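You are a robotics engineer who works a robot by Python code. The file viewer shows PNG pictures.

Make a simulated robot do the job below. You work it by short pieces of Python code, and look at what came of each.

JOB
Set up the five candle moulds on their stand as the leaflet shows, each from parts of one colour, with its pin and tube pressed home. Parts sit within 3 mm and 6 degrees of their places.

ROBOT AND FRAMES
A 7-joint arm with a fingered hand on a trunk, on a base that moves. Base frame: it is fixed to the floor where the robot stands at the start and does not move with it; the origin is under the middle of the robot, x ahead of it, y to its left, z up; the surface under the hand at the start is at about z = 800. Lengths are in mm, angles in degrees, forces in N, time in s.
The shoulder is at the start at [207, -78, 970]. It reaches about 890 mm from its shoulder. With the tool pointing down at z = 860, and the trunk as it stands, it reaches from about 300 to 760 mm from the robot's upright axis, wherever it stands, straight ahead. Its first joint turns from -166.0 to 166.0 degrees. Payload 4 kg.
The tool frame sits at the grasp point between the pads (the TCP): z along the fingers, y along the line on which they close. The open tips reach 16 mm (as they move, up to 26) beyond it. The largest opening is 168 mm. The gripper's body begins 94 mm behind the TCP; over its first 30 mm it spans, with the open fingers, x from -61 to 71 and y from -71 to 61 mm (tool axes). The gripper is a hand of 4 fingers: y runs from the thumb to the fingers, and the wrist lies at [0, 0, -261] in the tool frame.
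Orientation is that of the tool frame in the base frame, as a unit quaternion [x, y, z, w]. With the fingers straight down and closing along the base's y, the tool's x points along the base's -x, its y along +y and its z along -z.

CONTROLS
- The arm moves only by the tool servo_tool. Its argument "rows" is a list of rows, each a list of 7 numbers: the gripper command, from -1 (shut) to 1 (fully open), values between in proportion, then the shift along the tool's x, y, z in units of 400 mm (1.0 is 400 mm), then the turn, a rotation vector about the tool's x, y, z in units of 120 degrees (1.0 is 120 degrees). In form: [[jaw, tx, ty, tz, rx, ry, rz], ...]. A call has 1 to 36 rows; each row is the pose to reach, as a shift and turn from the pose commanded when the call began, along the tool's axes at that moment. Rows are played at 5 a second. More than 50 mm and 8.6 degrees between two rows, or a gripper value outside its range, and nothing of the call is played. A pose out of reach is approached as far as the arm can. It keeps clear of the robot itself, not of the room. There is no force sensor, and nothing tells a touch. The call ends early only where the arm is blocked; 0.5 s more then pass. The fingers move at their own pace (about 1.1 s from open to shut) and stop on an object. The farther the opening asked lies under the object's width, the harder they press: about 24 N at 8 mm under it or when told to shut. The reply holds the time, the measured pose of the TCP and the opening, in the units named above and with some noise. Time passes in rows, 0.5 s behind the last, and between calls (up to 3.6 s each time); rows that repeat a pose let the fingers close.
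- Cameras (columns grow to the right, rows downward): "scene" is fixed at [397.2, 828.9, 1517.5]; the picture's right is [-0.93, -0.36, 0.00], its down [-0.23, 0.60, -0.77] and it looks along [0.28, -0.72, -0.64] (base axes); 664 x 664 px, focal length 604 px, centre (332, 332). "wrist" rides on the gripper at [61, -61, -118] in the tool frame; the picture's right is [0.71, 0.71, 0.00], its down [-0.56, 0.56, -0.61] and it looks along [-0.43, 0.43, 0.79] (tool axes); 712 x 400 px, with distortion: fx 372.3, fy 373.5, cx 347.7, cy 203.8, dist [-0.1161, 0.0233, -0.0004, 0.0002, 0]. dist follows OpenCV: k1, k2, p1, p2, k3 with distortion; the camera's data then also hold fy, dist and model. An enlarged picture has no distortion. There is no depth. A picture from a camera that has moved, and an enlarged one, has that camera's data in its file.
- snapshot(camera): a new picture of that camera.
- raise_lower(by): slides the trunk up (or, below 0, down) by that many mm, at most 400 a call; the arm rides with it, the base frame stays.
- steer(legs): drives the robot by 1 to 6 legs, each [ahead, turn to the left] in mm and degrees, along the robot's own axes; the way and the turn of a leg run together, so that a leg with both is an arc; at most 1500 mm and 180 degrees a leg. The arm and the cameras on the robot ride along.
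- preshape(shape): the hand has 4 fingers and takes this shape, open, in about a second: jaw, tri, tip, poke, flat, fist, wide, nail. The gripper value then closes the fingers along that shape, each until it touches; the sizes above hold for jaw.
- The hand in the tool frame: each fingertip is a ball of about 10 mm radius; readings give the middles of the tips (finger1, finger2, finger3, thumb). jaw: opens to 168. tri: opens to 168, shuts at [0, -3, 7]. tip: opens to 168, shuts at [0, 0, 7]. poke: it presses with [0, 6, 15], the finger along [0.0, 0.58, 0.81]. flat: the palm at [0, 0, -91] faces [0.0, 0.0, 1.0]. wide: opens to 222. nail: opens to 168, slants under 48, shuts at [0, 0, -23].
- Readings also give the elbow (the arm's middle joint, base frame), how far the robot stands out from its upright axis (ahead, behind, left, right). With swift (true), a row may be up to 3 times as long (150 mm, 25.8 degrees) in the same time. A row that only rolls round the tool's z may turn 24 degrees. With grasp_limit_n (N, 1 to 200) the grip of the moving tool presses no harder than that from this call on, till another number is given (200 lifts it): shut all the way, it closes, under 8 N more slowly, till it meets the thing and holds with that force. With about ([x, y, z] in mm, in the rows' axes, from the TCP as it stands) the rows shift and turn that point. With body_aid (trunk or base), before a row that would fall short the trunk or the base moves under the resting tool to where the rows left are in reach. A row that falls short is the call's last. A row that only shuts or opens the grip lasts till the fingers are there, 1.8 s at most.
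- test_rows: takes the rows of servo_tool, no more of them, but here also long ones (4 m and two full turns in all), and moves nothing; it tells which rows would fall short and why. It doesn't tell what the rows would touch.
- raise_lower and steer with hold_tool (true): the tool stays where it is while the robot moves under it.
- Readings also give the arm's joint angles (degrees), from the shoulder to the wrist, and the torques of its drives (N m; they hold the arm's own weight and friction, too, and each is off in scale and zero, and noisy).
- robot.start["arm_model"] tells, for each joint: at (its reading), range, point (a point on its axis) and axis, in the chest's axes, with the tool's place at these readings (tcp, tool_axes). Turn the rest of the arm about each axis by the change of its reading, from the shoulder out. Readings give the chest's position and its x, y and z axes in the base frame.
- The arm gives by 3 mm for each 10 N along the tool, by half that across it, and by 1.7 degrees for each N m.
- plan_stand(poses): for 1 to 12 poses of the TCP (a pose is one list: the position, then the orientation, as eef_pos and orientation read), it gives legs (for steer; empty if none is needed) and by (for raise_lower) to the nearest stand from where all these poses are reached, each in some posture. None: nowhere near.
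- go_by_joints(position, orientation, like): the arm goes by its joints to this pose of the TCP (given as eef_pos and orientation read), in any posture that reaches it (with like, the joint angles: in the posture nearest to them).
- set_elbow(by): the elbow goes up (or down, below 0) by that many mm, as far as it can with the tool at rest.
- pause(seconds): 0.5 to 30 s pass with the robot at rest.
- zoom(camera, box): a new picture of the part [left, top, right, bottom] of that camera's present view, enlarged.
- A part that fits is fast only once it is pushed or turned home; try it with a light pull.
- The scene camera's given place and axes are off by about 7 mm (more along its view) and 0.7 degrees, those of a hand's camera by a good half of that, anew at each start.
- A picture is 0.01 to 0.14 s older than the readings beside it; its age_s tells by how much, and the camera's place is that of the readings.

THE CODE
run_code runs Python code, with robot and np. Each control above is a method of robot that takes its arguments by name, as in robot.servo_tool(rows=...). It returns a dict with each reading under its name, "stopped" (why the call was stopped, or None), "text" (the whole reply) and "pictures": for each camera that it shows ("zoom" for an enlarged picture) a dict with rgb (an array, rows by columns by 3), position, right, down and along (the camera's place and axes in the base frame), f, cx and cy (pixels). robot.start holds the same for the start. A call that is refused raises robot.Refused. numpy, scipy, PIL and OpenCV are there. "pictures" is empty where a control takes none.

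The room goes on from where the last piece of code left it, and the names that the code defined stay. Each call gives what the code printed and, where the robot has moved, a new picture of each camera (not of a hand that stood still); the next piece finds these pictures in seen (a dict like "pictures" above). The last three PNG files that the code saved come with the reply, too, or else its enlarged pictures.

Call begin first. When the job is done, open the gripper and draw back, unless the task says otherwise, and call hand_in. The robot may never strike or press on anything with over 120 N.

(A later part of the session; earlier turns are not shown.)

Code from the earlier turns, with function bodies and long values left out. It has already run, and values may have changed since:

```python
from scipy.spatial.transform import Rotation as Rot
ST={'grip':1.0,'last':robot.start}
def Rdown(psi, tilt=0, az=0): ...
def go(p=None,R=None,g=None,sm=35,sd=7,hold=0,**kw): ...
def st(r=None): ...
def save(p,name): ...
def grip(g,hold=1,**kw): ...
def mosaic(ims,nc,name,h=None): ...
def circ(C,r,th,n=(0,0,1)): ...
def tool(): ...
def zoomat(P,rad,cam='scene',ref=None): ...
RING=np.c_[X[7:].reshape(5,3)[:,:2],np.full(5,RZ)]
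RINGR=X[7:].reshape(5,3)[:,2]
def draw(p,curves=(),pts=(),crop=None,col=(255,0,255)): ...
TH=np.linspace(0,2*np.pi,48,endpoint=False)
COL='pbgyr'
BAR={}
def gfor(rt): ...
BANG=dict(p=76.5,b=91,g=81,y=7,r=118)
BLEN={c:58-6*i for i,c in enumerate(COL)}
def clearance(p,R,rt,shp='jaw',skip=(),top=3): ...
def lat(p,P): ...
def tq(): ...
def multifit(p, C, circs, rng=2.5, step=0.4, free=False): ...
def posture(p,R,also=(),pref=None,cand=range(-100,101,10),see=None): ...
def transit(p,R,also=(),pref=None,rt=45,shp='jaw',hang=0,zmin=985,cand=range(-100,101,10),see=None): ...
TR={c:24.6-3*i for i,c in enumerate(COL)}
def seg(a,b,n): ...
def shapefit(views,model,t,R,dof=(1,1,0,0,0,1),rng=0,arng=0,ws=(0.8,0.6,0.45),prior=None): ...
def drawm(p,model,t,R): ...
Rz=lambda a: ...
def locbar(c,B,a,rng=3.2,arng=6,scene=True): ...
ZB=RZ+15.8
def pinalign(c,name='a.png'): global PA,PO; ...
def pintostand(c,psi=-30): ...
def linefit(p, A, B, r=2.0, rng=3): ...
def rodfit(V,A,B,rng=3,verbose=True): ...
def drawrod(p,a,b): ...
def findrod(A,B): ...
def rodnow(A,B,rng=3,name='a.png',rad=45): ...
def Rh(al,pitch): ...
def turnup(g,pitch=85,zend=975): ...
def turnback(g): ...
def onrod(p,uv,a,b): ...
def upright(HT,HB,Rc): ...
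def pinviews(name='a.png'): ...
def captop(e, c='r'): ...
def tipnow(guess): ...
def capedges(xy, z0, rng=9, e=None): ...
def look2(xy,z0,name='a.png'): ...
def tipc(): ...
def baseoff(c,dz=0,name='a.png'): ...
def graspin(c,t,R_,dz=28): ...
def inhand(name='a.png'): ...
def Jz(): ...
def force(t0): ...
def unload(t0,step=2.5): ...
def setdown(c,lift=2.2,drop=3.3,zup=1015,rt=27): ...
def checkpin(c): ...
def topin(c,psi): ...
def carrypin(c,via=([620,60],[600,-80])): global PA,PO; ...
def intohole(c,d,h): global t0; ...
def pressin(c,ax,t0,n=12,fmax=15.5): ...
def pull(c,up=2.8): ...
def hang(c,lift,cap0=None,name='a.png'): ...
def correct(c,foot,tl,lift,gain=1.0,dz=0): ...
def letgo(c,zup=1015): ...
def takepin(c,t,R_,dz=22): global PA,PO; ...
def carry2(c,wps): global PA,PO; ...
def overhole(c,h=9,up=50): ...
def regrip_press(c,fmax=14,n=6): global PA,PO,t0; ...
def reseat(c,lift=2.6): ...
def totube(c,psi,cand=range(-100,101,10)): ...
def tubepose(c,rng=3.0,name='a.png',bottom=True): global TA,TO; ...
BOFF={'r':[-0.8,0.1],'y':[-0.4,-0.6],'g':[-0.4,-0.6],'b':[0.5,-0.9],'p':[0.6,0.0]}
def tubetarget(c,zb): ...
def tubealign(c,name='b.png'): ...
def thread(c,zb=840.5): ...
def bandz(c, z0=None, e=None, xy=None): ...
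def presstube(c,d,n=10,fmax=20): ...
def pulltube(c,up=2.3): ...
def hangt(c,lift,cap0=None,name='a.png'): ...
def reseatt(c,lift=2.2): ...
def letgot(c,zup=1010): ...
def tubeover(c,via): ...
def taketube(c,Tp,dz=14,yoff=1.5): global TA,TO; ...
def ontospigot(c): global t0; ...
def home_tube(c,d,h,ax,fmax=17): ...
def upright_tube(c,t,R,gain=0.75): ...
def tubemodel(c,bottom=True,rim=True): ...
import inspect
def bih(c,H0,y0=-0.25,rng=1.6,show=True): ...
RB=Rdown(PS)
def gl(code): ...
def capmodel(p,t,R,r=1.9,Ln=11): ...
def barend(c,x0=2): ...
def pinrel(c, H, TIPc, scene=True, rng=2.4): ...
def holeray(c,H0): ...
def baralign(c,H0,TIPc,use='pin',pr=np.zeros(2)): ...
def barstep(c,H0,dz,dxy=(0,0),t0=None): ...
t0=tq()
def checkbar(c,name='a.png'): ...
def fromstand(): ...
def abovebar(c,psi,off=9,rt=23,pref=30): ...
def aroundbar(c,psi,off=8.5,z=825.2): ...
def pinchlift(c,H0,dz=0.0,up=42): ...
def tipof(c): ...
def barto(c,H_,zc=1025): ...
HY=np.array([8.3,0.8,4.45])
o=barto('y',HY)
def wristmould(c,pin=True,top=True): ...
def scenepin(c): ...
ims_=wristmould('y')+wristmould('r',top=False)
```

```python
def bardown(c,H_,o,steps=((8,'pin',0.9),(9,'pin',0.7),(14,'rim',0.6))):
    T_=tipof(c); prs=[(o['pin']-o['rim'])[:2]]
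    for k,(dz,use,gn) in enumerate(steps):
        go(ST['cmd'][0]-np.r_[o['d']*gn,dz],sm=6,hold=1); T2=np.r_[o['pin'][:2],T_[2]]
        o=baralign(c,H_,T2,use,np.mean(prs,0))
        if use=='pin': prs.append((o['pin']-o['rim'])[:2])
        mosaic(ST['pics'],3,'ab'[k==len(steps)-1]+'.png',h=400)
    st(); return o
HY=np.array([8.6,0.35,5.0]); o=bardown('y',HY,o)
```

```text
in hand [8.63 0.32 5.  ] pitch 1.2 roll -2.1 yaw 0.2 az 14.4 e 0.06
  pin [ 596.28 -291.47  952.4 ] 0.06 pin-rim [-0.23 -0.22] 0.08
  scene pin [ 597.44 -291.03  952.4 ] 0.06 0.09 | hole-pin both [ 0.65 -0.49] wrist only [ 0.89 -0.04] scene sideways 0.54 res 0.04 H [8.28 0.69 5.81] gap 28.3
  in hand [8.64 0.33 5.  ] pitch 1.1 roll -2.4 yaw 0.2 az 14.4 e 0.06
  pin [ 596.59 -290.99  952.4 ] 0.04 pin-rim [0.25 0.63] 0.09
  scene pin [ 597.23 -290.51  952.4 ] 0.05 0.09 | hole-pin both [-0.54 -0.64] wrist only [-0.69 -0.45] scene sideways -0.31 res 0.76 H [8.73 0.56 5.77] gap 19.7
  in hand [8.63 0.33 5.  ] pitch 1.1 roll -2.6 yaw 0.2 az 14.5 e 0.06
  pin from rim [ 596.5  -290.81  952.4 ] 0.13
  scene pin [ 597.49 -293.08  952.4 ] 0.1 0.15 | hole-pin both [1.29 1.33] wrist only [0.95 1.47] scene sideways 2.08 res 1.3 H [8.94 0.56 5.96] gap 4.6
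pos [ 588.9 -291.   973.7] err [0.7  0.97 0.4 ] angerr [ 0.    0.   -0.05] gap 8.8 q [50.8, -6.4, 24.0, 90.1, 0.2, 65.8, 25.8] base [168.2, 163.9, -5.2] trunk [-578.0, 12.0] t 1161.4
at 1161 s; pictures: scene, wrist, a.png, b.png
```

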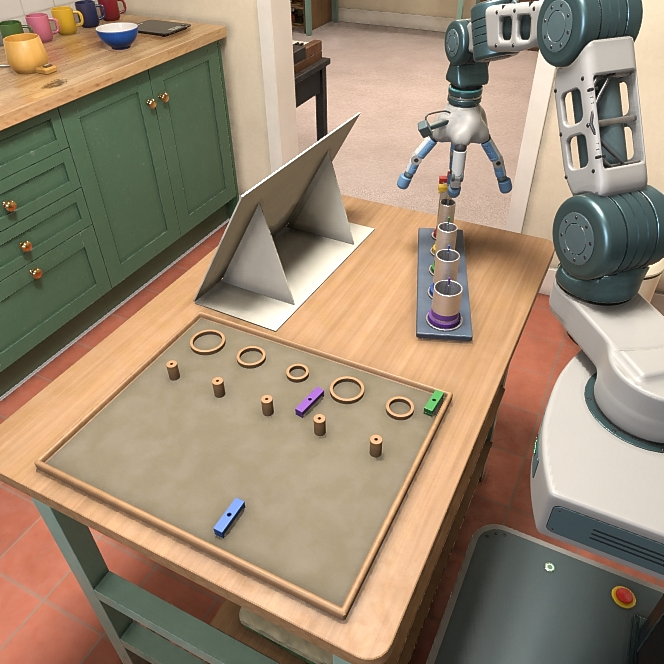

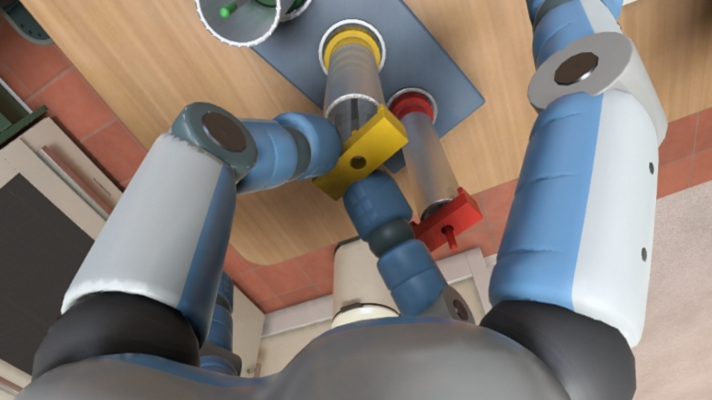

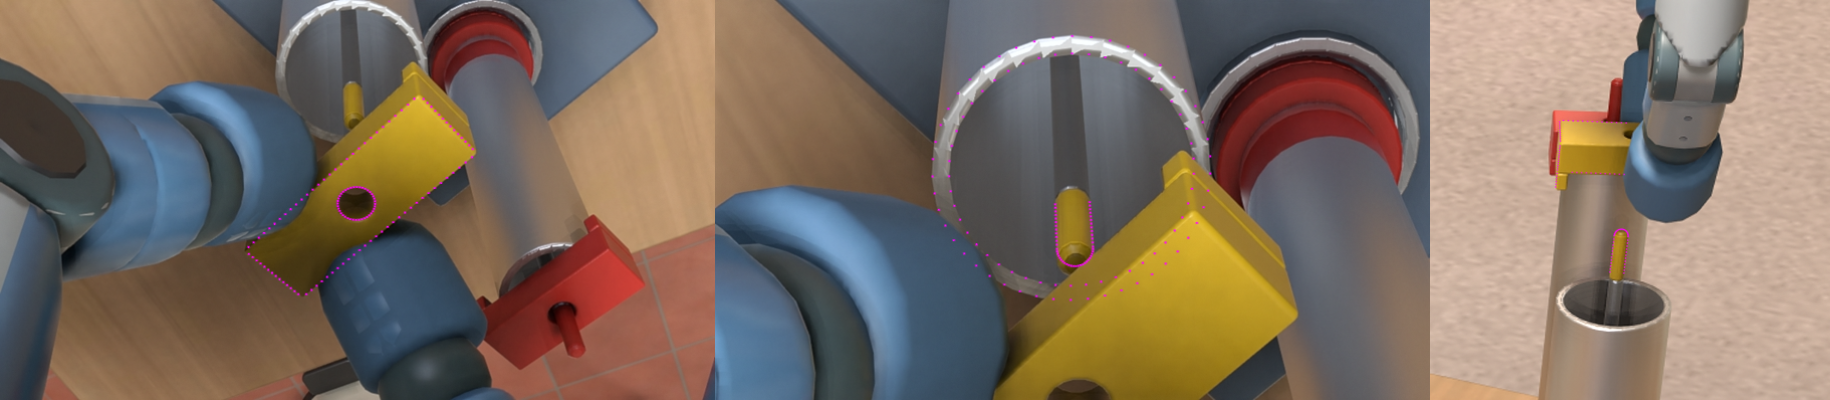

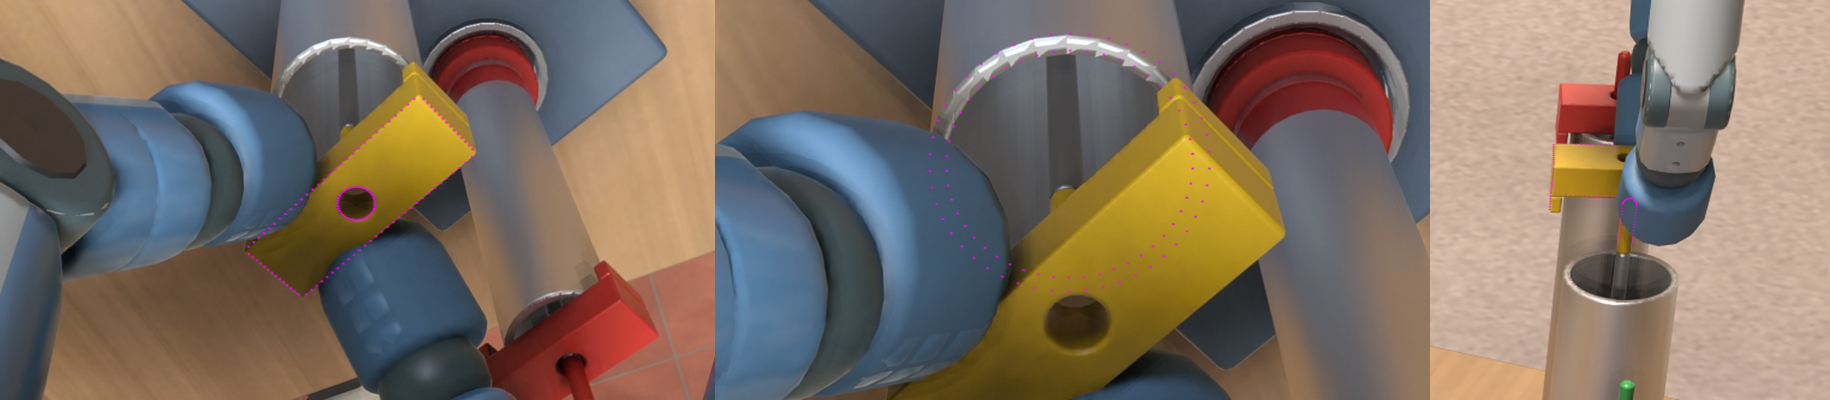

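```python
def arcmodel(c):
    def m(p,t,R):
        d=p['position'][:2]-t[:2]; a0=np.arctan2(d[1],d[0]); l=np.r_[lat(p,t),0]; out=[]
        for r in (TR[c]+0.35,TR[c]-1.5):
            th=a0+np.radians(np.linspace(-48,48,30)); out.append(np.c_[r*np.cos(th),r*np.sin(th),0*th,-np.sin(th),np.cos(th),0*th])
        for s in(-1,1): out+=[seg(s*1.8*l+[0,0,3],s*1.8*l+[0,0,-14],16),seg(s*(TR[c]+0.4)*l-[0,0,14],s*(TR[c]+0.4)*l-[0,0,30],10)]
        return np.concatenate(out)
    return m
def baralign(c,H0,TIPc,use='pin',pr=np.zeros(2),sp=None):
    Hh,cam=holeray(c,H0); pic=ST['pic']
    Cc=TIPc-[0,0,1.9]; z=zoomat(Cc-[0,0,22],TR[c]+8,'wrist'); tt,Rt=z['tool']; am_=arcmodel(c)
    t2,_,e2=shapefit([z],am_,np.r_[Cc[:2]-pr,TIPc[2]-22],Rz(0),dof=(1,1,0,0,0,0),rng=2.4,arng=0); im=drawm(z,am_,t2,Rz(0))
    if use=='pin':
        t1,_,e=shapefit([z],capmodel,np.r_[t2[:2],Cc[2]],Rz(0),dof=(1,1,0,0,0,0),rng=1.2,arng=0); im=drawm(dict(z,rgb=im),capmodel,t1,Rz(0)); print('  pin',t1,round(e,2),'pin-rim',(t1-t2)[:2],round(e2,2))
    else: t1=np.r_[t2[:2]+pr,Cc[2]]; print('  pin from rim',t1,round(e2,2))
    hole=tt+Rt.apply(Hh); dw=Rt.apply(Hh-cam); dw/=np.linalg.norm(dw)
    s=zoomat((Cc+hole)/2-[0,0,5],max(55,BLEN[c]/2+15)); Rb=Rt*Rot.from_euler('x',180,degrees=True); M=barend(c).copy()
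    if Rb.apply([0,-1,0])@(s['position']-hole)<0: M[:,[1,4]]*=-1
    if sp is None: s1,_,e=shapefit([s],capmodel,Cc,Rz(0),dof=(1,1,0,0,0,0),rng=3.2,arng=0)
    else: s1,e=sp,0
    s2,_,e2=shapefit([s],M,hole,Rb,dof=(1,0,1,0,0,0),rng=2.4,arng=0)
    im2=drawm(dict(s,rgb=drawm(s,capmodel,s1,Rz(0))),M,s2,Rb); ds=s2-s['position']; ds/=np.linalg.norm(ds); ps=s2+(t1-s1)
    A=np.zeros((3,3));b=np.zeros(3)
    for p_,d_ in((hole,dw),(ps,ds)): Mx=np.eye(3)-np.outer(d_,d_); A+=Mx; b+=Mx@p_
    X=np.linalg.solve(A,b); v=X-hole; res=v-dw*(v@dw); l=lat(s,s1)
    print('  scene pin',s1,round(e,2),round(e2,2),'| hole-pin both',(X-t1)[:2],'wrist only',(hole-t1)[:2],'scene sideways',round(l@(s2-s1)[:2],2),'res',round(2*np.linalg.norm(res),2),'H',Rt.inv().apply(X-tt),'gap',round(X[2]-8.5-TIPc[2],1))
    ST['pics']=[pic,im,im2]; return dict(d=(X-t1)[:2],dw=(hole-t1)[:2],pin=t1,rim=t2,H=Rt.inv().apply(X-tt),X=X,sp=s1)
def bardown(c,H_,o,steps=((8,'pin',0.9),(9,'rim',0.6),(13,'rim',0.5))):
    T_=tipof(c); prs=[(o['pin']-o['rim'])[:2]]; sp=o['sp']
    for k,(dz,use,gn) in enumerate(steps):
        go(ST['cmd'][0]-np.r_[o['d']*gn,dz],sm=6,hold=1); T2=np.r_[o['pin'][:2],T_[2]]
        o=baralign(c,H_,T2,use,np.mean(prs,0),sp)
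        if use=='pin': prs.append((o['pin']-o['rim'])[:2])
        mosaic(ST['pics'],3,'ab'[k==len(steps)-1]+'.png',h=400)
    o['pr']=np.mean(prs,0); st(); return o
HY=np.array([8.4,0.6,5.6]); spy=np.array([597.4,-291.0,952.4]); TY=np.r_[596.4,-291.2,954.3]
o=baralign('y',HY,TY,'rim',np.array([-0.2,-0.2]),spy); mosaic(ST['pics'],3,'a.png',h=400)
```

```text
in hand [8.38 0.59 5.6 ] pitch 1.6 roll -3.4 yaw 0.6 az 14.1 e 0.07
  pin from rim [ 595.86 -291.03  952.4 ] 0.16
  scene pin [ 597.4 -291.   952.4] 0 0.1 | hole-pin both [1.55 1.63] wrist only [1.42 1.37] scene sideways 1.82 res 0.02 H [8.58 0.38 5.15] gap 5.4
at 1161 s; pictures: a.png
```

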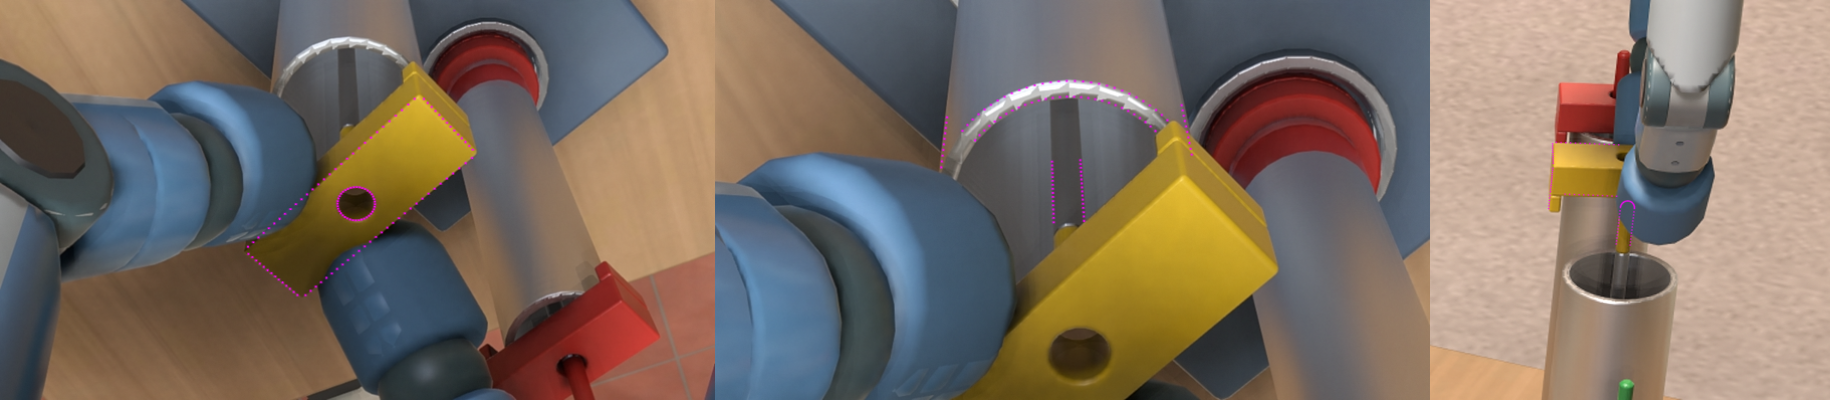

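```python
def barfine(c,H_,o,pr,sp,n=4,tol=0.65):
    T_=tipof(c)
    for k in range(n):
        if np.linalg.norm(o['d'])<tol: break
        go(ST['cmd'][0]-np.r_[o['d']*0.7,0.5],hold=1); o=baralign(c,H_,np.r_[o['pin'][:2],T_[2]],'rim',pr,sp)
    mosaic(ST['pics'],3,'a.png',h=400); print(ST['cmd'][0]); return o
o=barfine('y',HY,o,np.array([-0.2,-0.2]),spy)
```

```text
in hand [8.43 0.87 5.6 ] pitch 1.5 roll -2.7 yaw 0.4 az 14.3 e 0.07
  pin from rim [ 595.77 -291.5   952.4 ] 0.1
  scene pin [ 597.4 -291.   952.4] 0 0.09 | hole-pin both [-0.12 -1.4 ] wrist only [ 0.01 -0.87] scene sideways -0.19 res 0.4 H [8.17 1.35 6.78] gap 4.6
  in hand [8.42 0.86 5.6 ] pitch 1.5 roll -3.0 yaw 0.5 az 14.2 e 0.07
  pin from rim [ 595.95 -291.05  952.4 ] 0.14
  scene pin [ 597.4 -291.   952.4] 0 0.11 | hole-pin both [ 0.36 -0.1 ] wrist only [0.58 0.2 ] scene sideways 0.25 res 0.2 H [8.14 1.09 6.03] gap 4.9
[ 587.2  -292.12  972.3 ]
at 1162 s; pictures: scene, wrist, a.png
```

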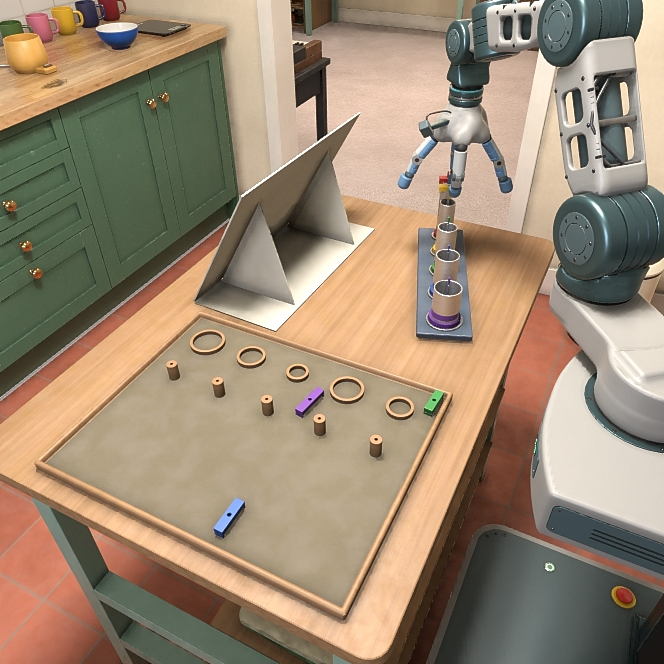

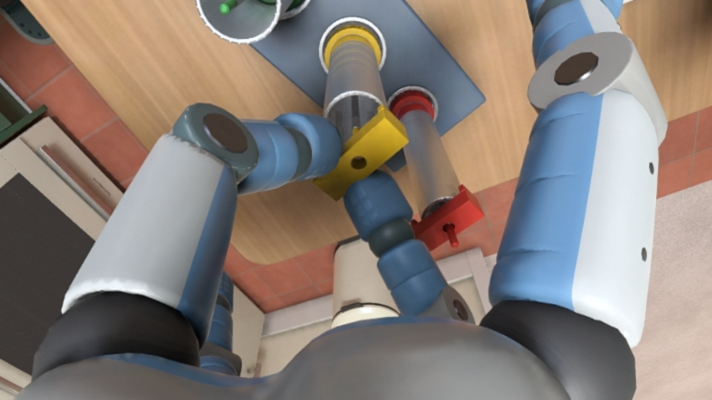

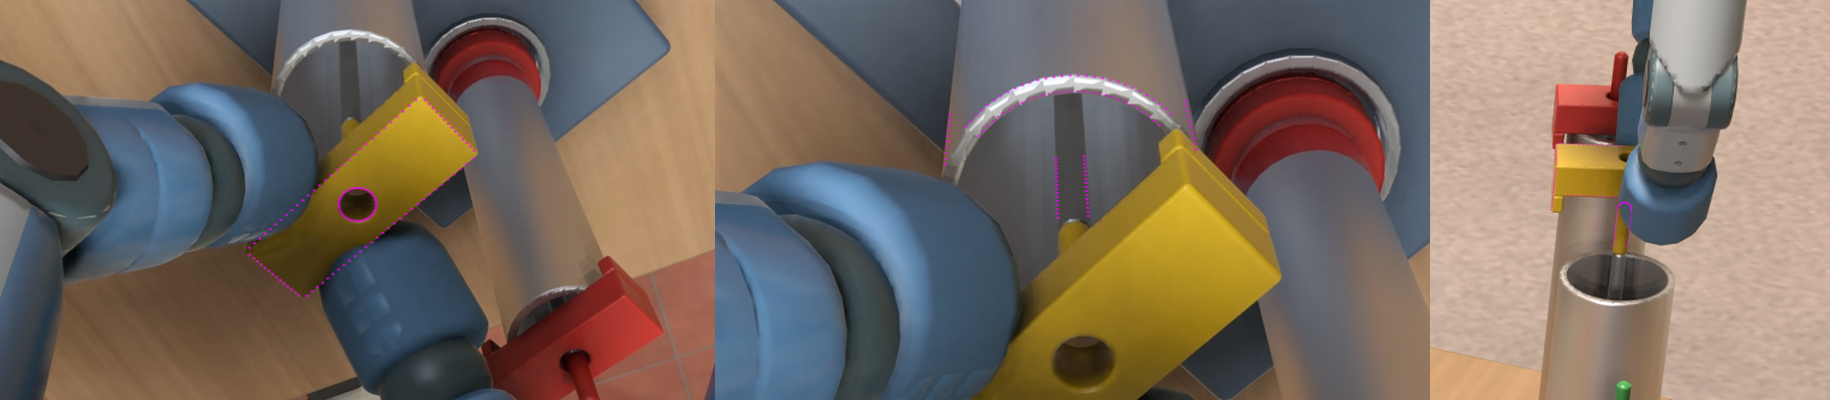

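```python
def barthread(c,H_,dxy,dzs=(4,4,4,4)):
    global t0
    t0=tq(); pics=[]; Hr,_=holeray(c,H_)
    for k,dz in enumerate(dzs):
        F,Hh=barstep(c,H_,dz,dxy if k==0 else (0,0),t0); pics.append(zoomat(tool()[0]+RB.apply(H_),20,'wrist'))
        if F>2 or np.linalg.norm(Hh-Hr)>0.9: print('stop'); break
    mosaic(pics,2,'a.png',h=380); save(zoomat(tipof(c)-[0,0,8],55),'b.png')
barthread('y',HY,(0.2,-0.25))
```

```text
in hand [8.42 0.86 5.6 ] pitch 1.5 roll -3.0 yaw 0.5 az 14.2 e 0.06
z 968.3 [ 587.89 -291.9   969.51] F 0.6
  in hand [8.45 0.88 5.6 ] pitch 1.6 roll -2.8 yaw 0.4 az 14.3 e 0.06
z 964.3 [ 587.53 -291.98  964.83] F 0.1
  in hand [8.46 0.88 5.6 ] pitch 1.5 roll -2.9 yaw 0.4 az 14.3 e 0.07
z 960.3 [ 587.65 -292.28  960.21] F 0.3
  in hand [8.43 0.88 5.6 ] pitch 1.4 roll -3.0 yaw 0.4 az 14.4 e 0.06
z 956.3 [ 587.59 -292.18  955.95] F 0.1
  in hand [8.45 0.9  5.6 ] pitch 1.5 roll -3.2 yaw 0.3 az 14.4 e 0.06
at 1166 s; pictures: scene, wrist, a.png, b.png
```

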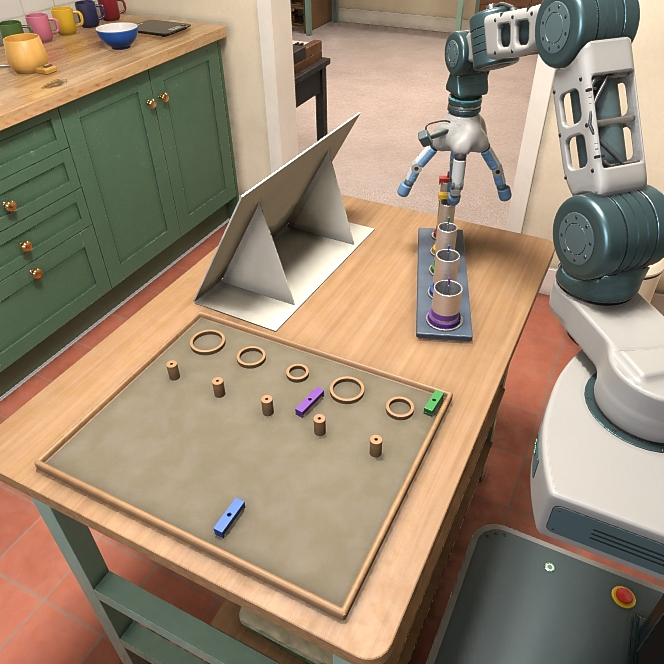

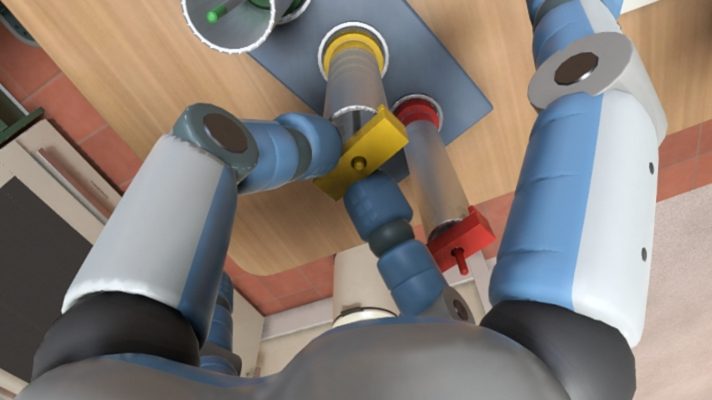

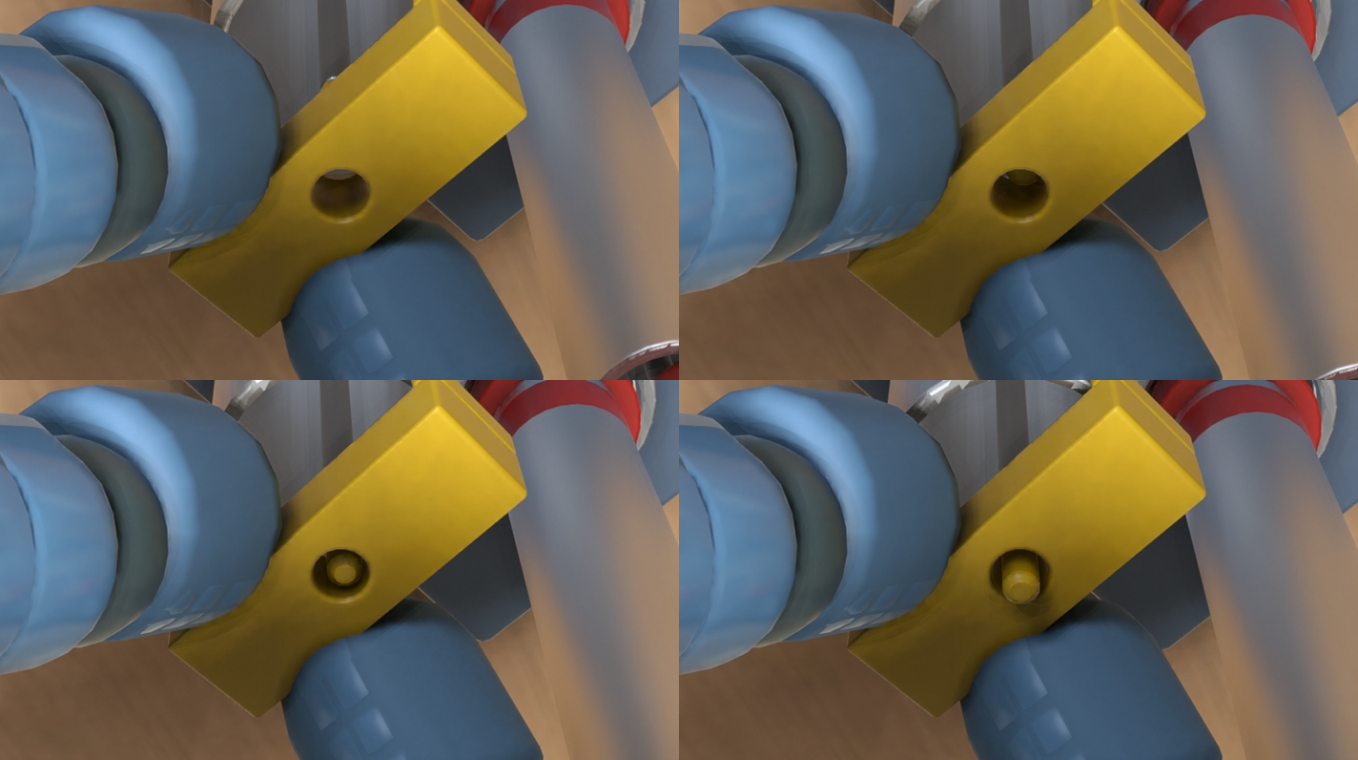

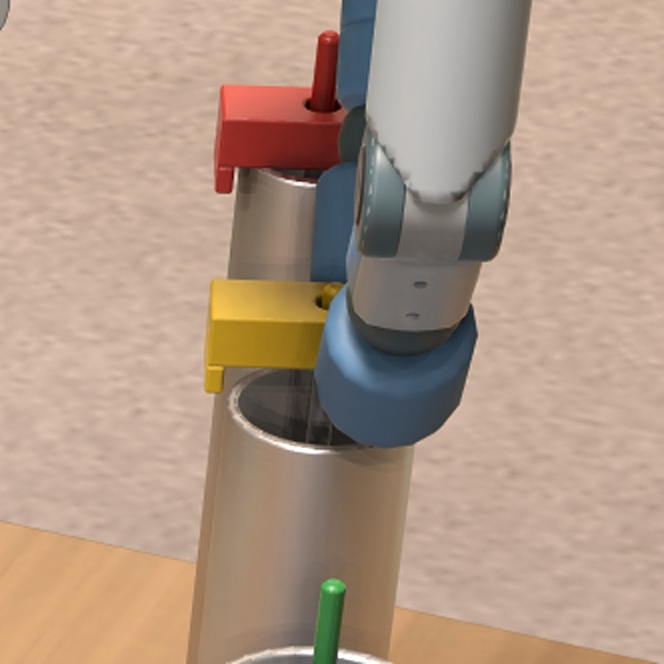

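```python
def barlow(c,H_,dzs,dxy=(0,0),thr=1.4):
    pics=[]; Hr,_=holeray(c,H_)
    for k,dz in enumerate(dzs):
        F,Hh=barstep(c,H_,dz,dxy if k==0 else (0,0),t0); pics+= [zoomat(tool()[0]+RB.apply(H_),BLEN[c]/2+4,'wrist'),zoomat(tipof(c)-[0,0,15],55)]
        if F>thr or np.linalg.norm(Hh-Hr)>0.9: print('stop'); break
    mosaic(pics[-4:],2,'a.png',h=450)
barlow('y',HY,(4,1.7,1.2))
```

```text
in hand [8.46 0.91 5.6 ] pitch 1.5 roll -3.1 yaw 0.3 az 14.5 e 0.07
z 952.3 [ 587.85 -292.69  953.  ] F 0.2
  in hand [8.49 0.91 5.6 ] pitch 1.6 roll -3.0 yaw 0.3 az 14.4 e 0.06
z 950.6 [ 587.98 -293.11  951.46] F 2.4
  in hand [8.59 1.11 5.6 ] pitch 1.5 roll -1.6 yaw 0.1 az 14.6 e 0.07
stop
at 1167 s; pictures: scene, wrist, a.png
```

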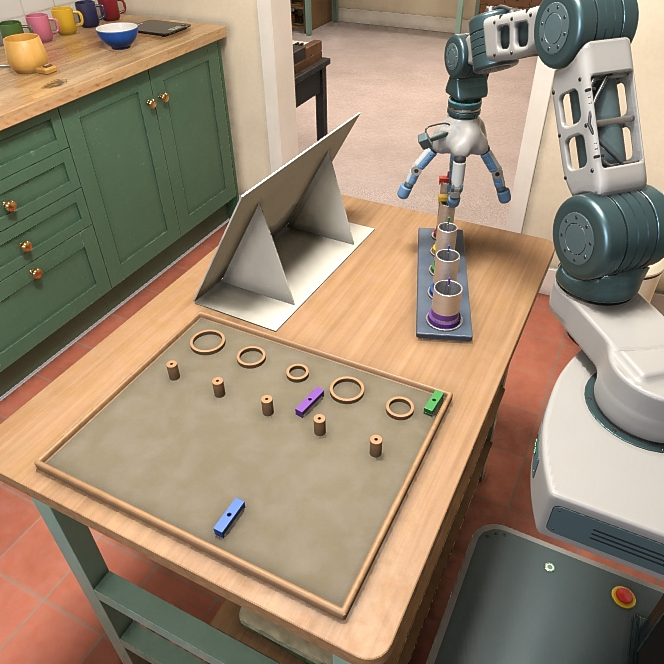

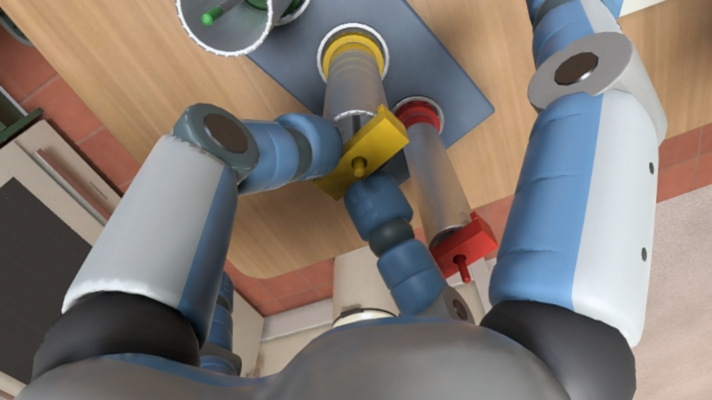

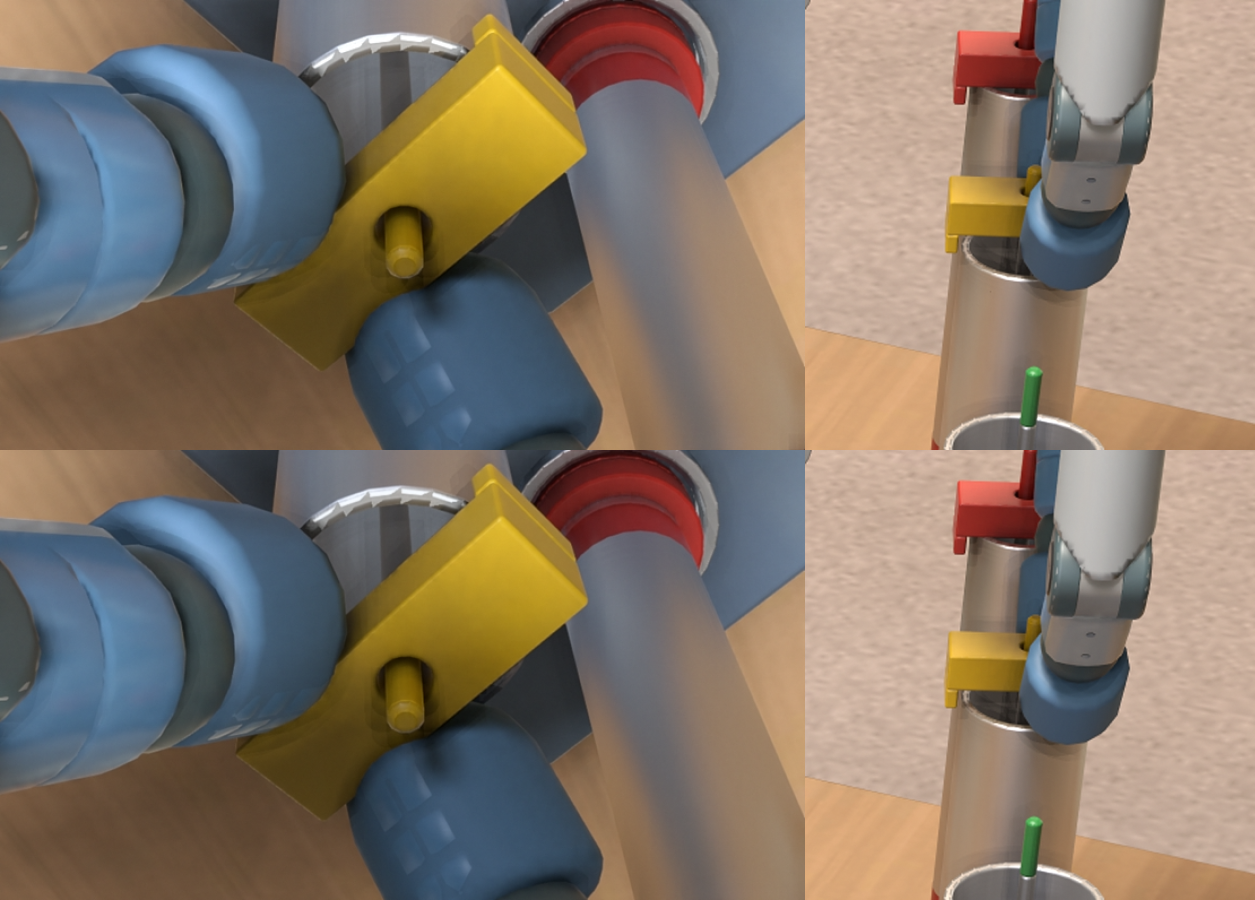

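```python
def barrelease(c,H_,up=1.5,rt=20.5):
    go(ST['cmd'][0]+[0,0,up],hold=1); F=force(t0); print(tool()[0],'F',round(F,1))
    p1=zoomat(tool()[0]+RB.apply(H_),BLEN[c]/2+8,'wrist'); s1=zoomat(tipof(c)-[0,0,15],55)
    grip(gfor(rt),hold=3); print(ST['last']['fingertips'],round(force(t0),1))
    mosaic([p1,s1,zoomat(tool()[0]+RB.apply(H_),BLEN[c]/2+8,'wrist'),zoomat(tipof(c)-[0,0,15],55)],2,'a.png',h=450)
barrelease('y',HY)
```

```text
[ 587.4  -293.03  953.22] F 0.2
[[123.1, -0.1, -11.9], [0.0, 19.8, 7.3], [-122.9, -0.1, -10.1], [0.2, -19.5, 7.0]] 0.2
at 1169 s; pictures: scene, wrist, a.png
```

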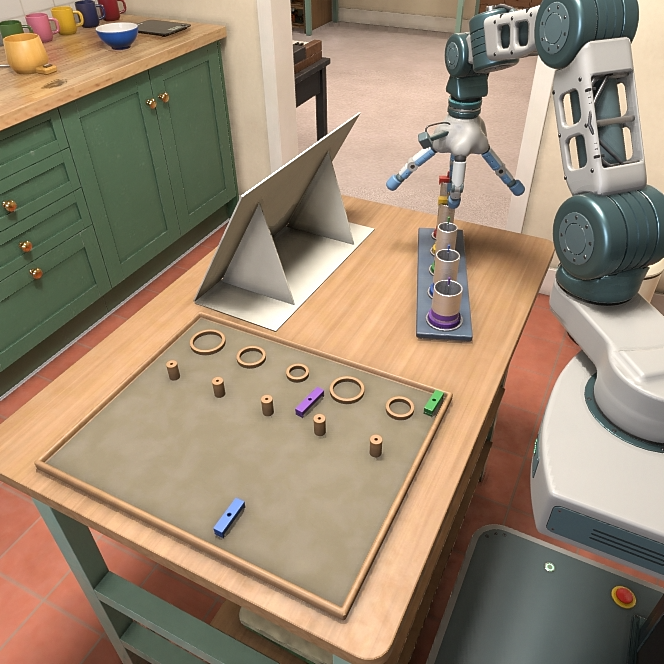

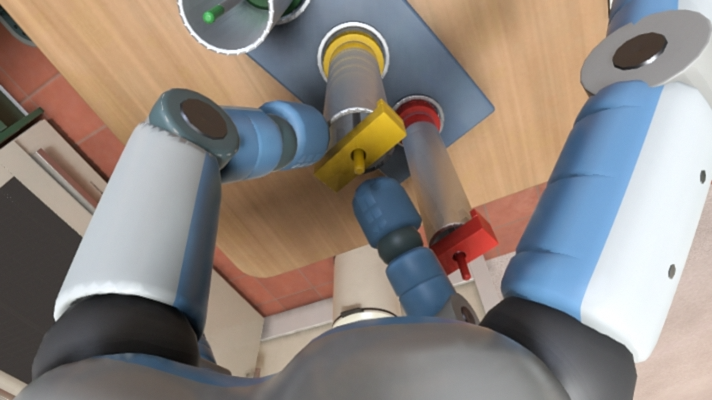

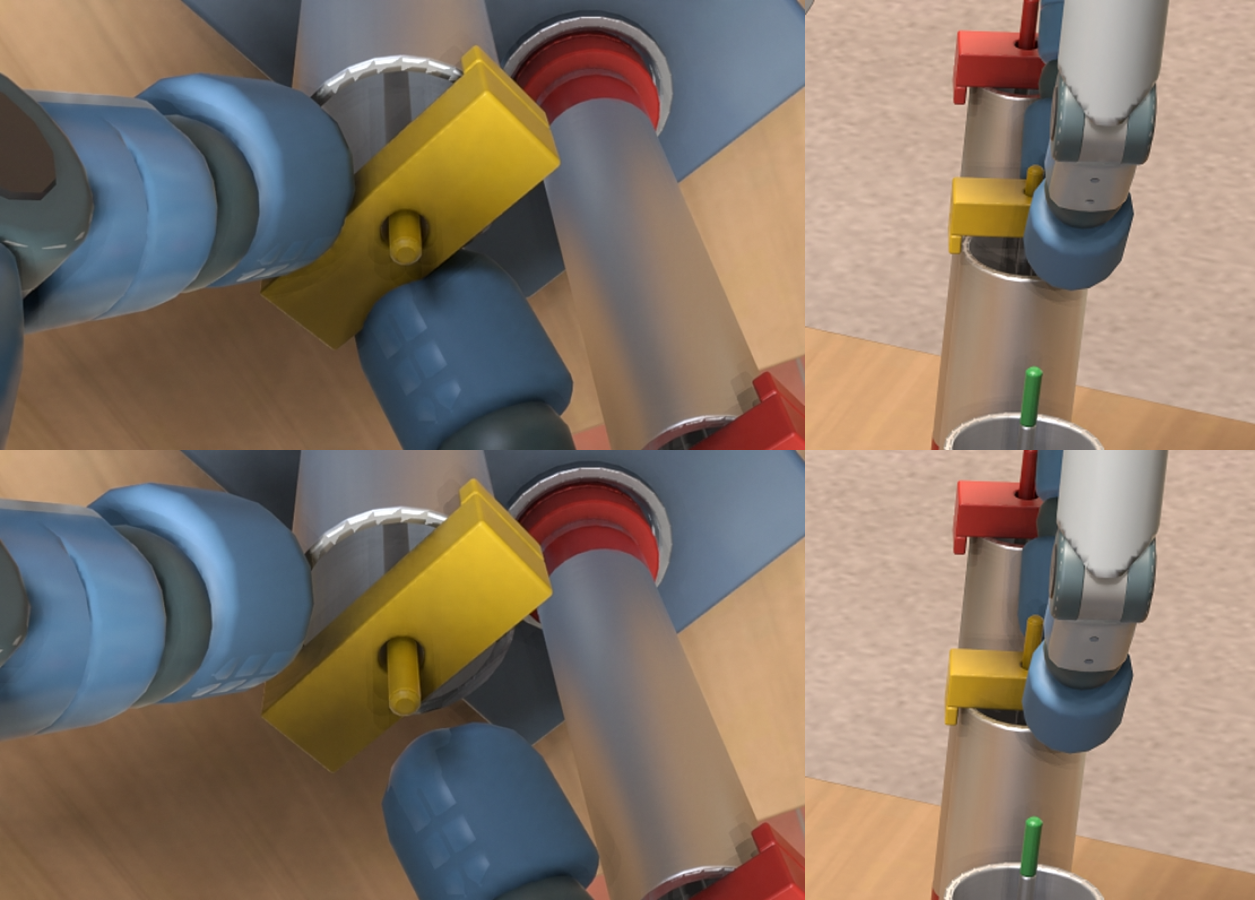

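```python
go(ST['cmd'][0]+[0,0,12],sm=6); go(ST['cmd'][0]*[1,1,0]+[0,0,1010],sm=15,hold=1); checkbar('y'); checkbar('r','b.png'); _=wristmould('y',top=False)
```

```text
y bar [ 596.82 -291.96  940.67] off ring [-0.64 -3.53] dz -0.13 az 14.5 normal [-0.01  0.03  1.  ] 0.06 | flat fit [-0.6  -3.45] 14.5 0.12
r bar [ 614.17 -353.61  955.33] off ring [ 0.04 -1.36] dz -0.47 az 14.7 normal [0.   0.02 1.  ] 0.06 | flat fit [-0.01 -0.98] 15.1 0.12
y ring seen [-0.22 -1.29] (0.11) flange-ring [-0.61 -1.04] (0.04)
at 1171 s; pictures: scene, wrist, a.png, b.png
```

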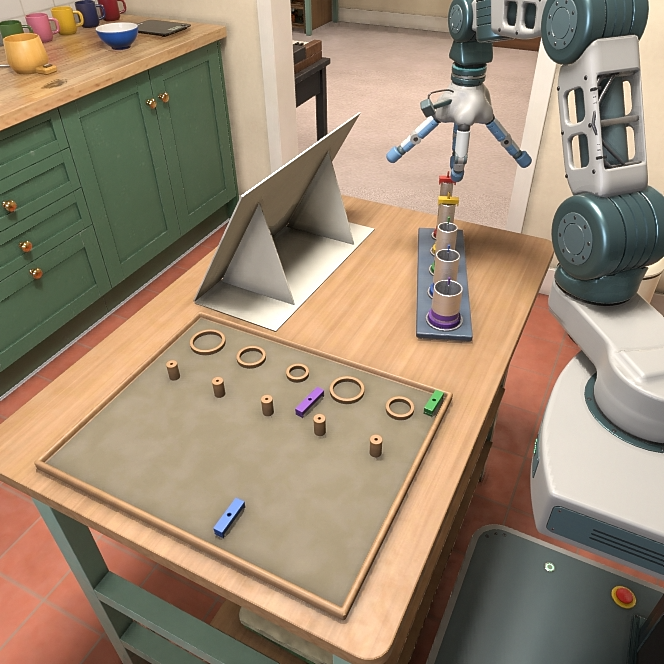

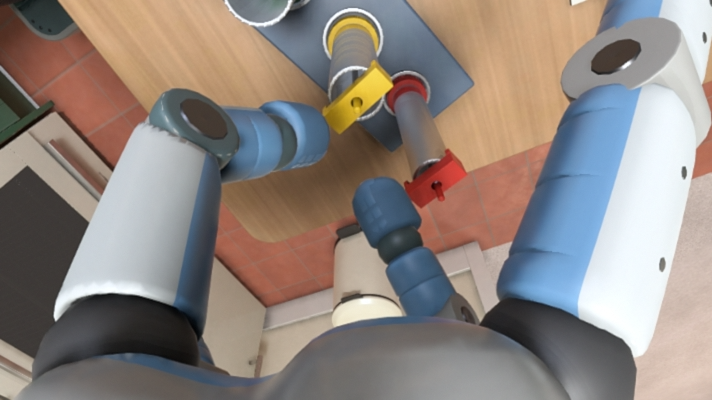

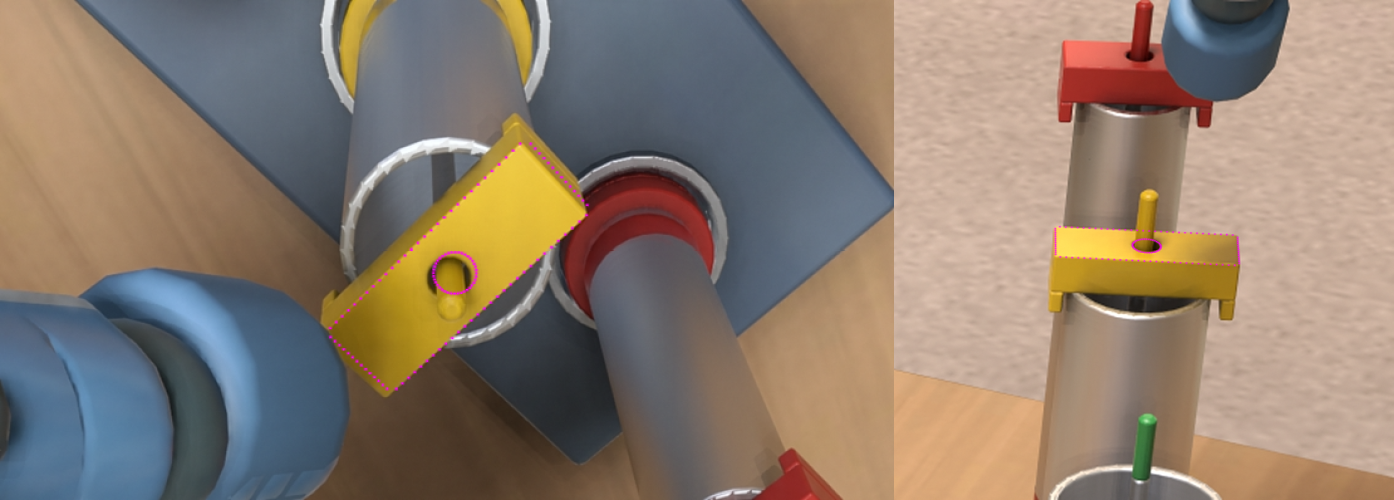

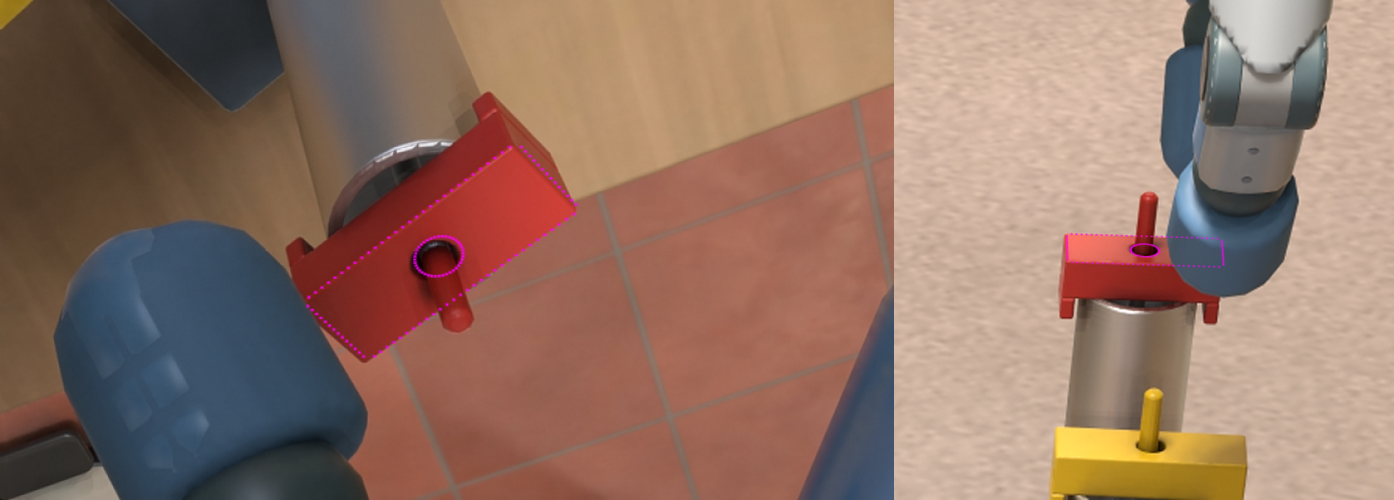

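```python
fromstand(); B=BAR['g']; psi=BANG['g']+90-360; Rg=Rdown(psi)
print(psi,clearance([*B[:2],838],Rg,14,'tip',skip=('bar_g',)))
sc,qs=posture([*B[:2],940],Rg,also=[([*B[:2],838],Rg),([533,219,838],Rg)],pref=60,see=B); print(sc,[q.round() for q in qs])
Rg2=Rdown(psi+180); sc,qs=posture([*B[:2],940],Rg2,also=[([*B[:2],838],Rg2),([533,219,838],Rg2)],pref=60,see=B); print(sc,[q.round() for q in qs])
```

```text
posture [array([ 40., -36.,  -8., 117.,   0.,  70.,  61.])] 3 path [ 587.37 -293.18 1024.72    0.  ] [ 638.35   -0.   1038.96    0.2 ] (49.3, 'spin_r') None
-189.36457724653383 [(6.0, 'rim'), (18.5, 'wring_y'), (26.4, 'wring_b')]
33.38011975857521 [array([  80., -114.,    5.,  124.,    0.,   51.,  129.]), array([  80., -114.,   21.,  128.,    0.,   31.,  129.]), array([  80., -122.,   30.,  111.,    0.,   38.,  137.])]
33.38011975857538 [array([  80., -114.,    5.,  124.,    0.,   51.,  -51.]), array([  80., -114.,   21.,  128.,    0.,   31.,  -51.]), array([  80., -122.,   30.,  111.,    0.,   38.,  -43.])]
at 1173 s; pictures: scene, wrist
```

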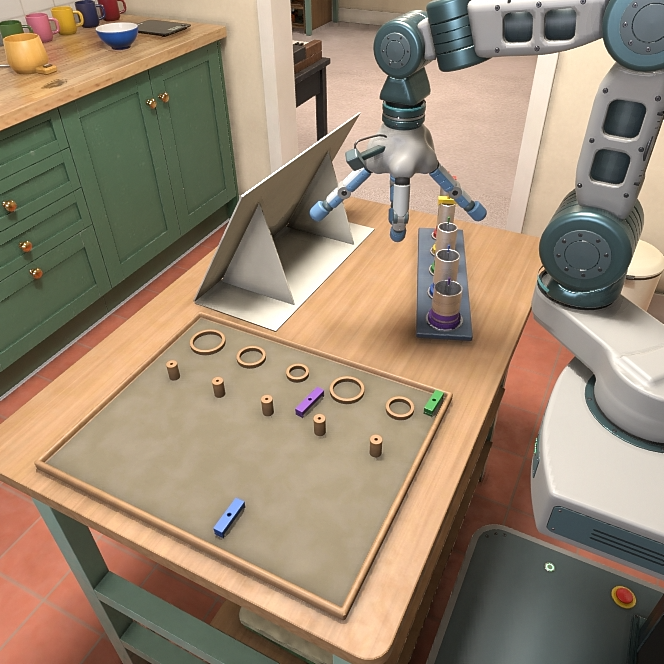

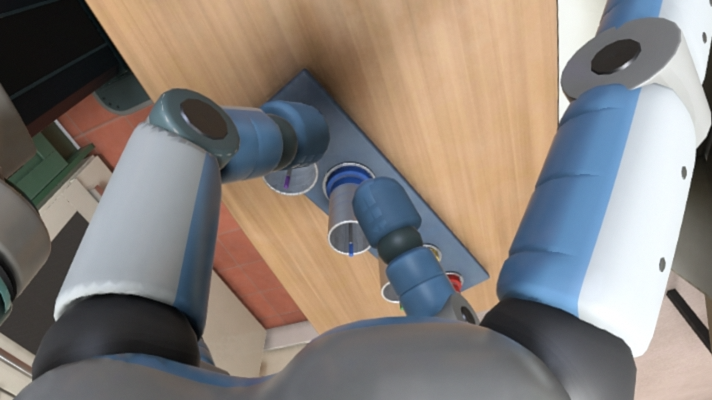

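```python
grip(gfor(15),hold=1)
transit([540,150,960],Rg,also=[([*B[:2],838],Rg)],rt=15,shp='tip',zmin=930,pref=70,cand=range(60,81,10)); go([B[0],B[1],895],sm=15,hold=1); st()
BAR['g'],BANG['g']=locbar('g',B,BANG['g']); print({k:v for k,v in ST['last'].items() if 'stand' in k or 'chest' in k or 'elbow' in k})
```

```text
posture [array([  80., -112.,    9.,  114.,    0.,   57.,  126.]), array([  80., -114.,   21.,  128.,    0.,   31.,  129.])] 20 path [540.    -0.81 960.     0.  ] [ 619.78  150.   1035.45    0.15] (108.7, 'leaf') None
pos [504.2 144.5 896.5] err [ 0.19 -0.61  1.5 ] angerr [-0.1   0.12  0.08] gap 10.3 q [47.0, -84.7, -8.3, 147.9, 0.1, 40.6, 131.8] base [168.3, 163.9, -5.2] trunk [-570.0, 20.0] t 1177.8
g [503.42 144.53 820.34] 80.64574473114402 0.07292087305793332
{'elbow': [323.1, 31.9, 1350.8], 'stands out': [478.0, 261.0, 267.0, 267.0], 'chest position': [164.5, 167.6, 1086.9], 'chest axes': [[0.9962, -0.0868, 0.0], [0.0868, 0.9962, -0.0001], [0.0, 0.0001, 1.0]]}
at 1178 s; pictures: scene, wrist, a.png
```

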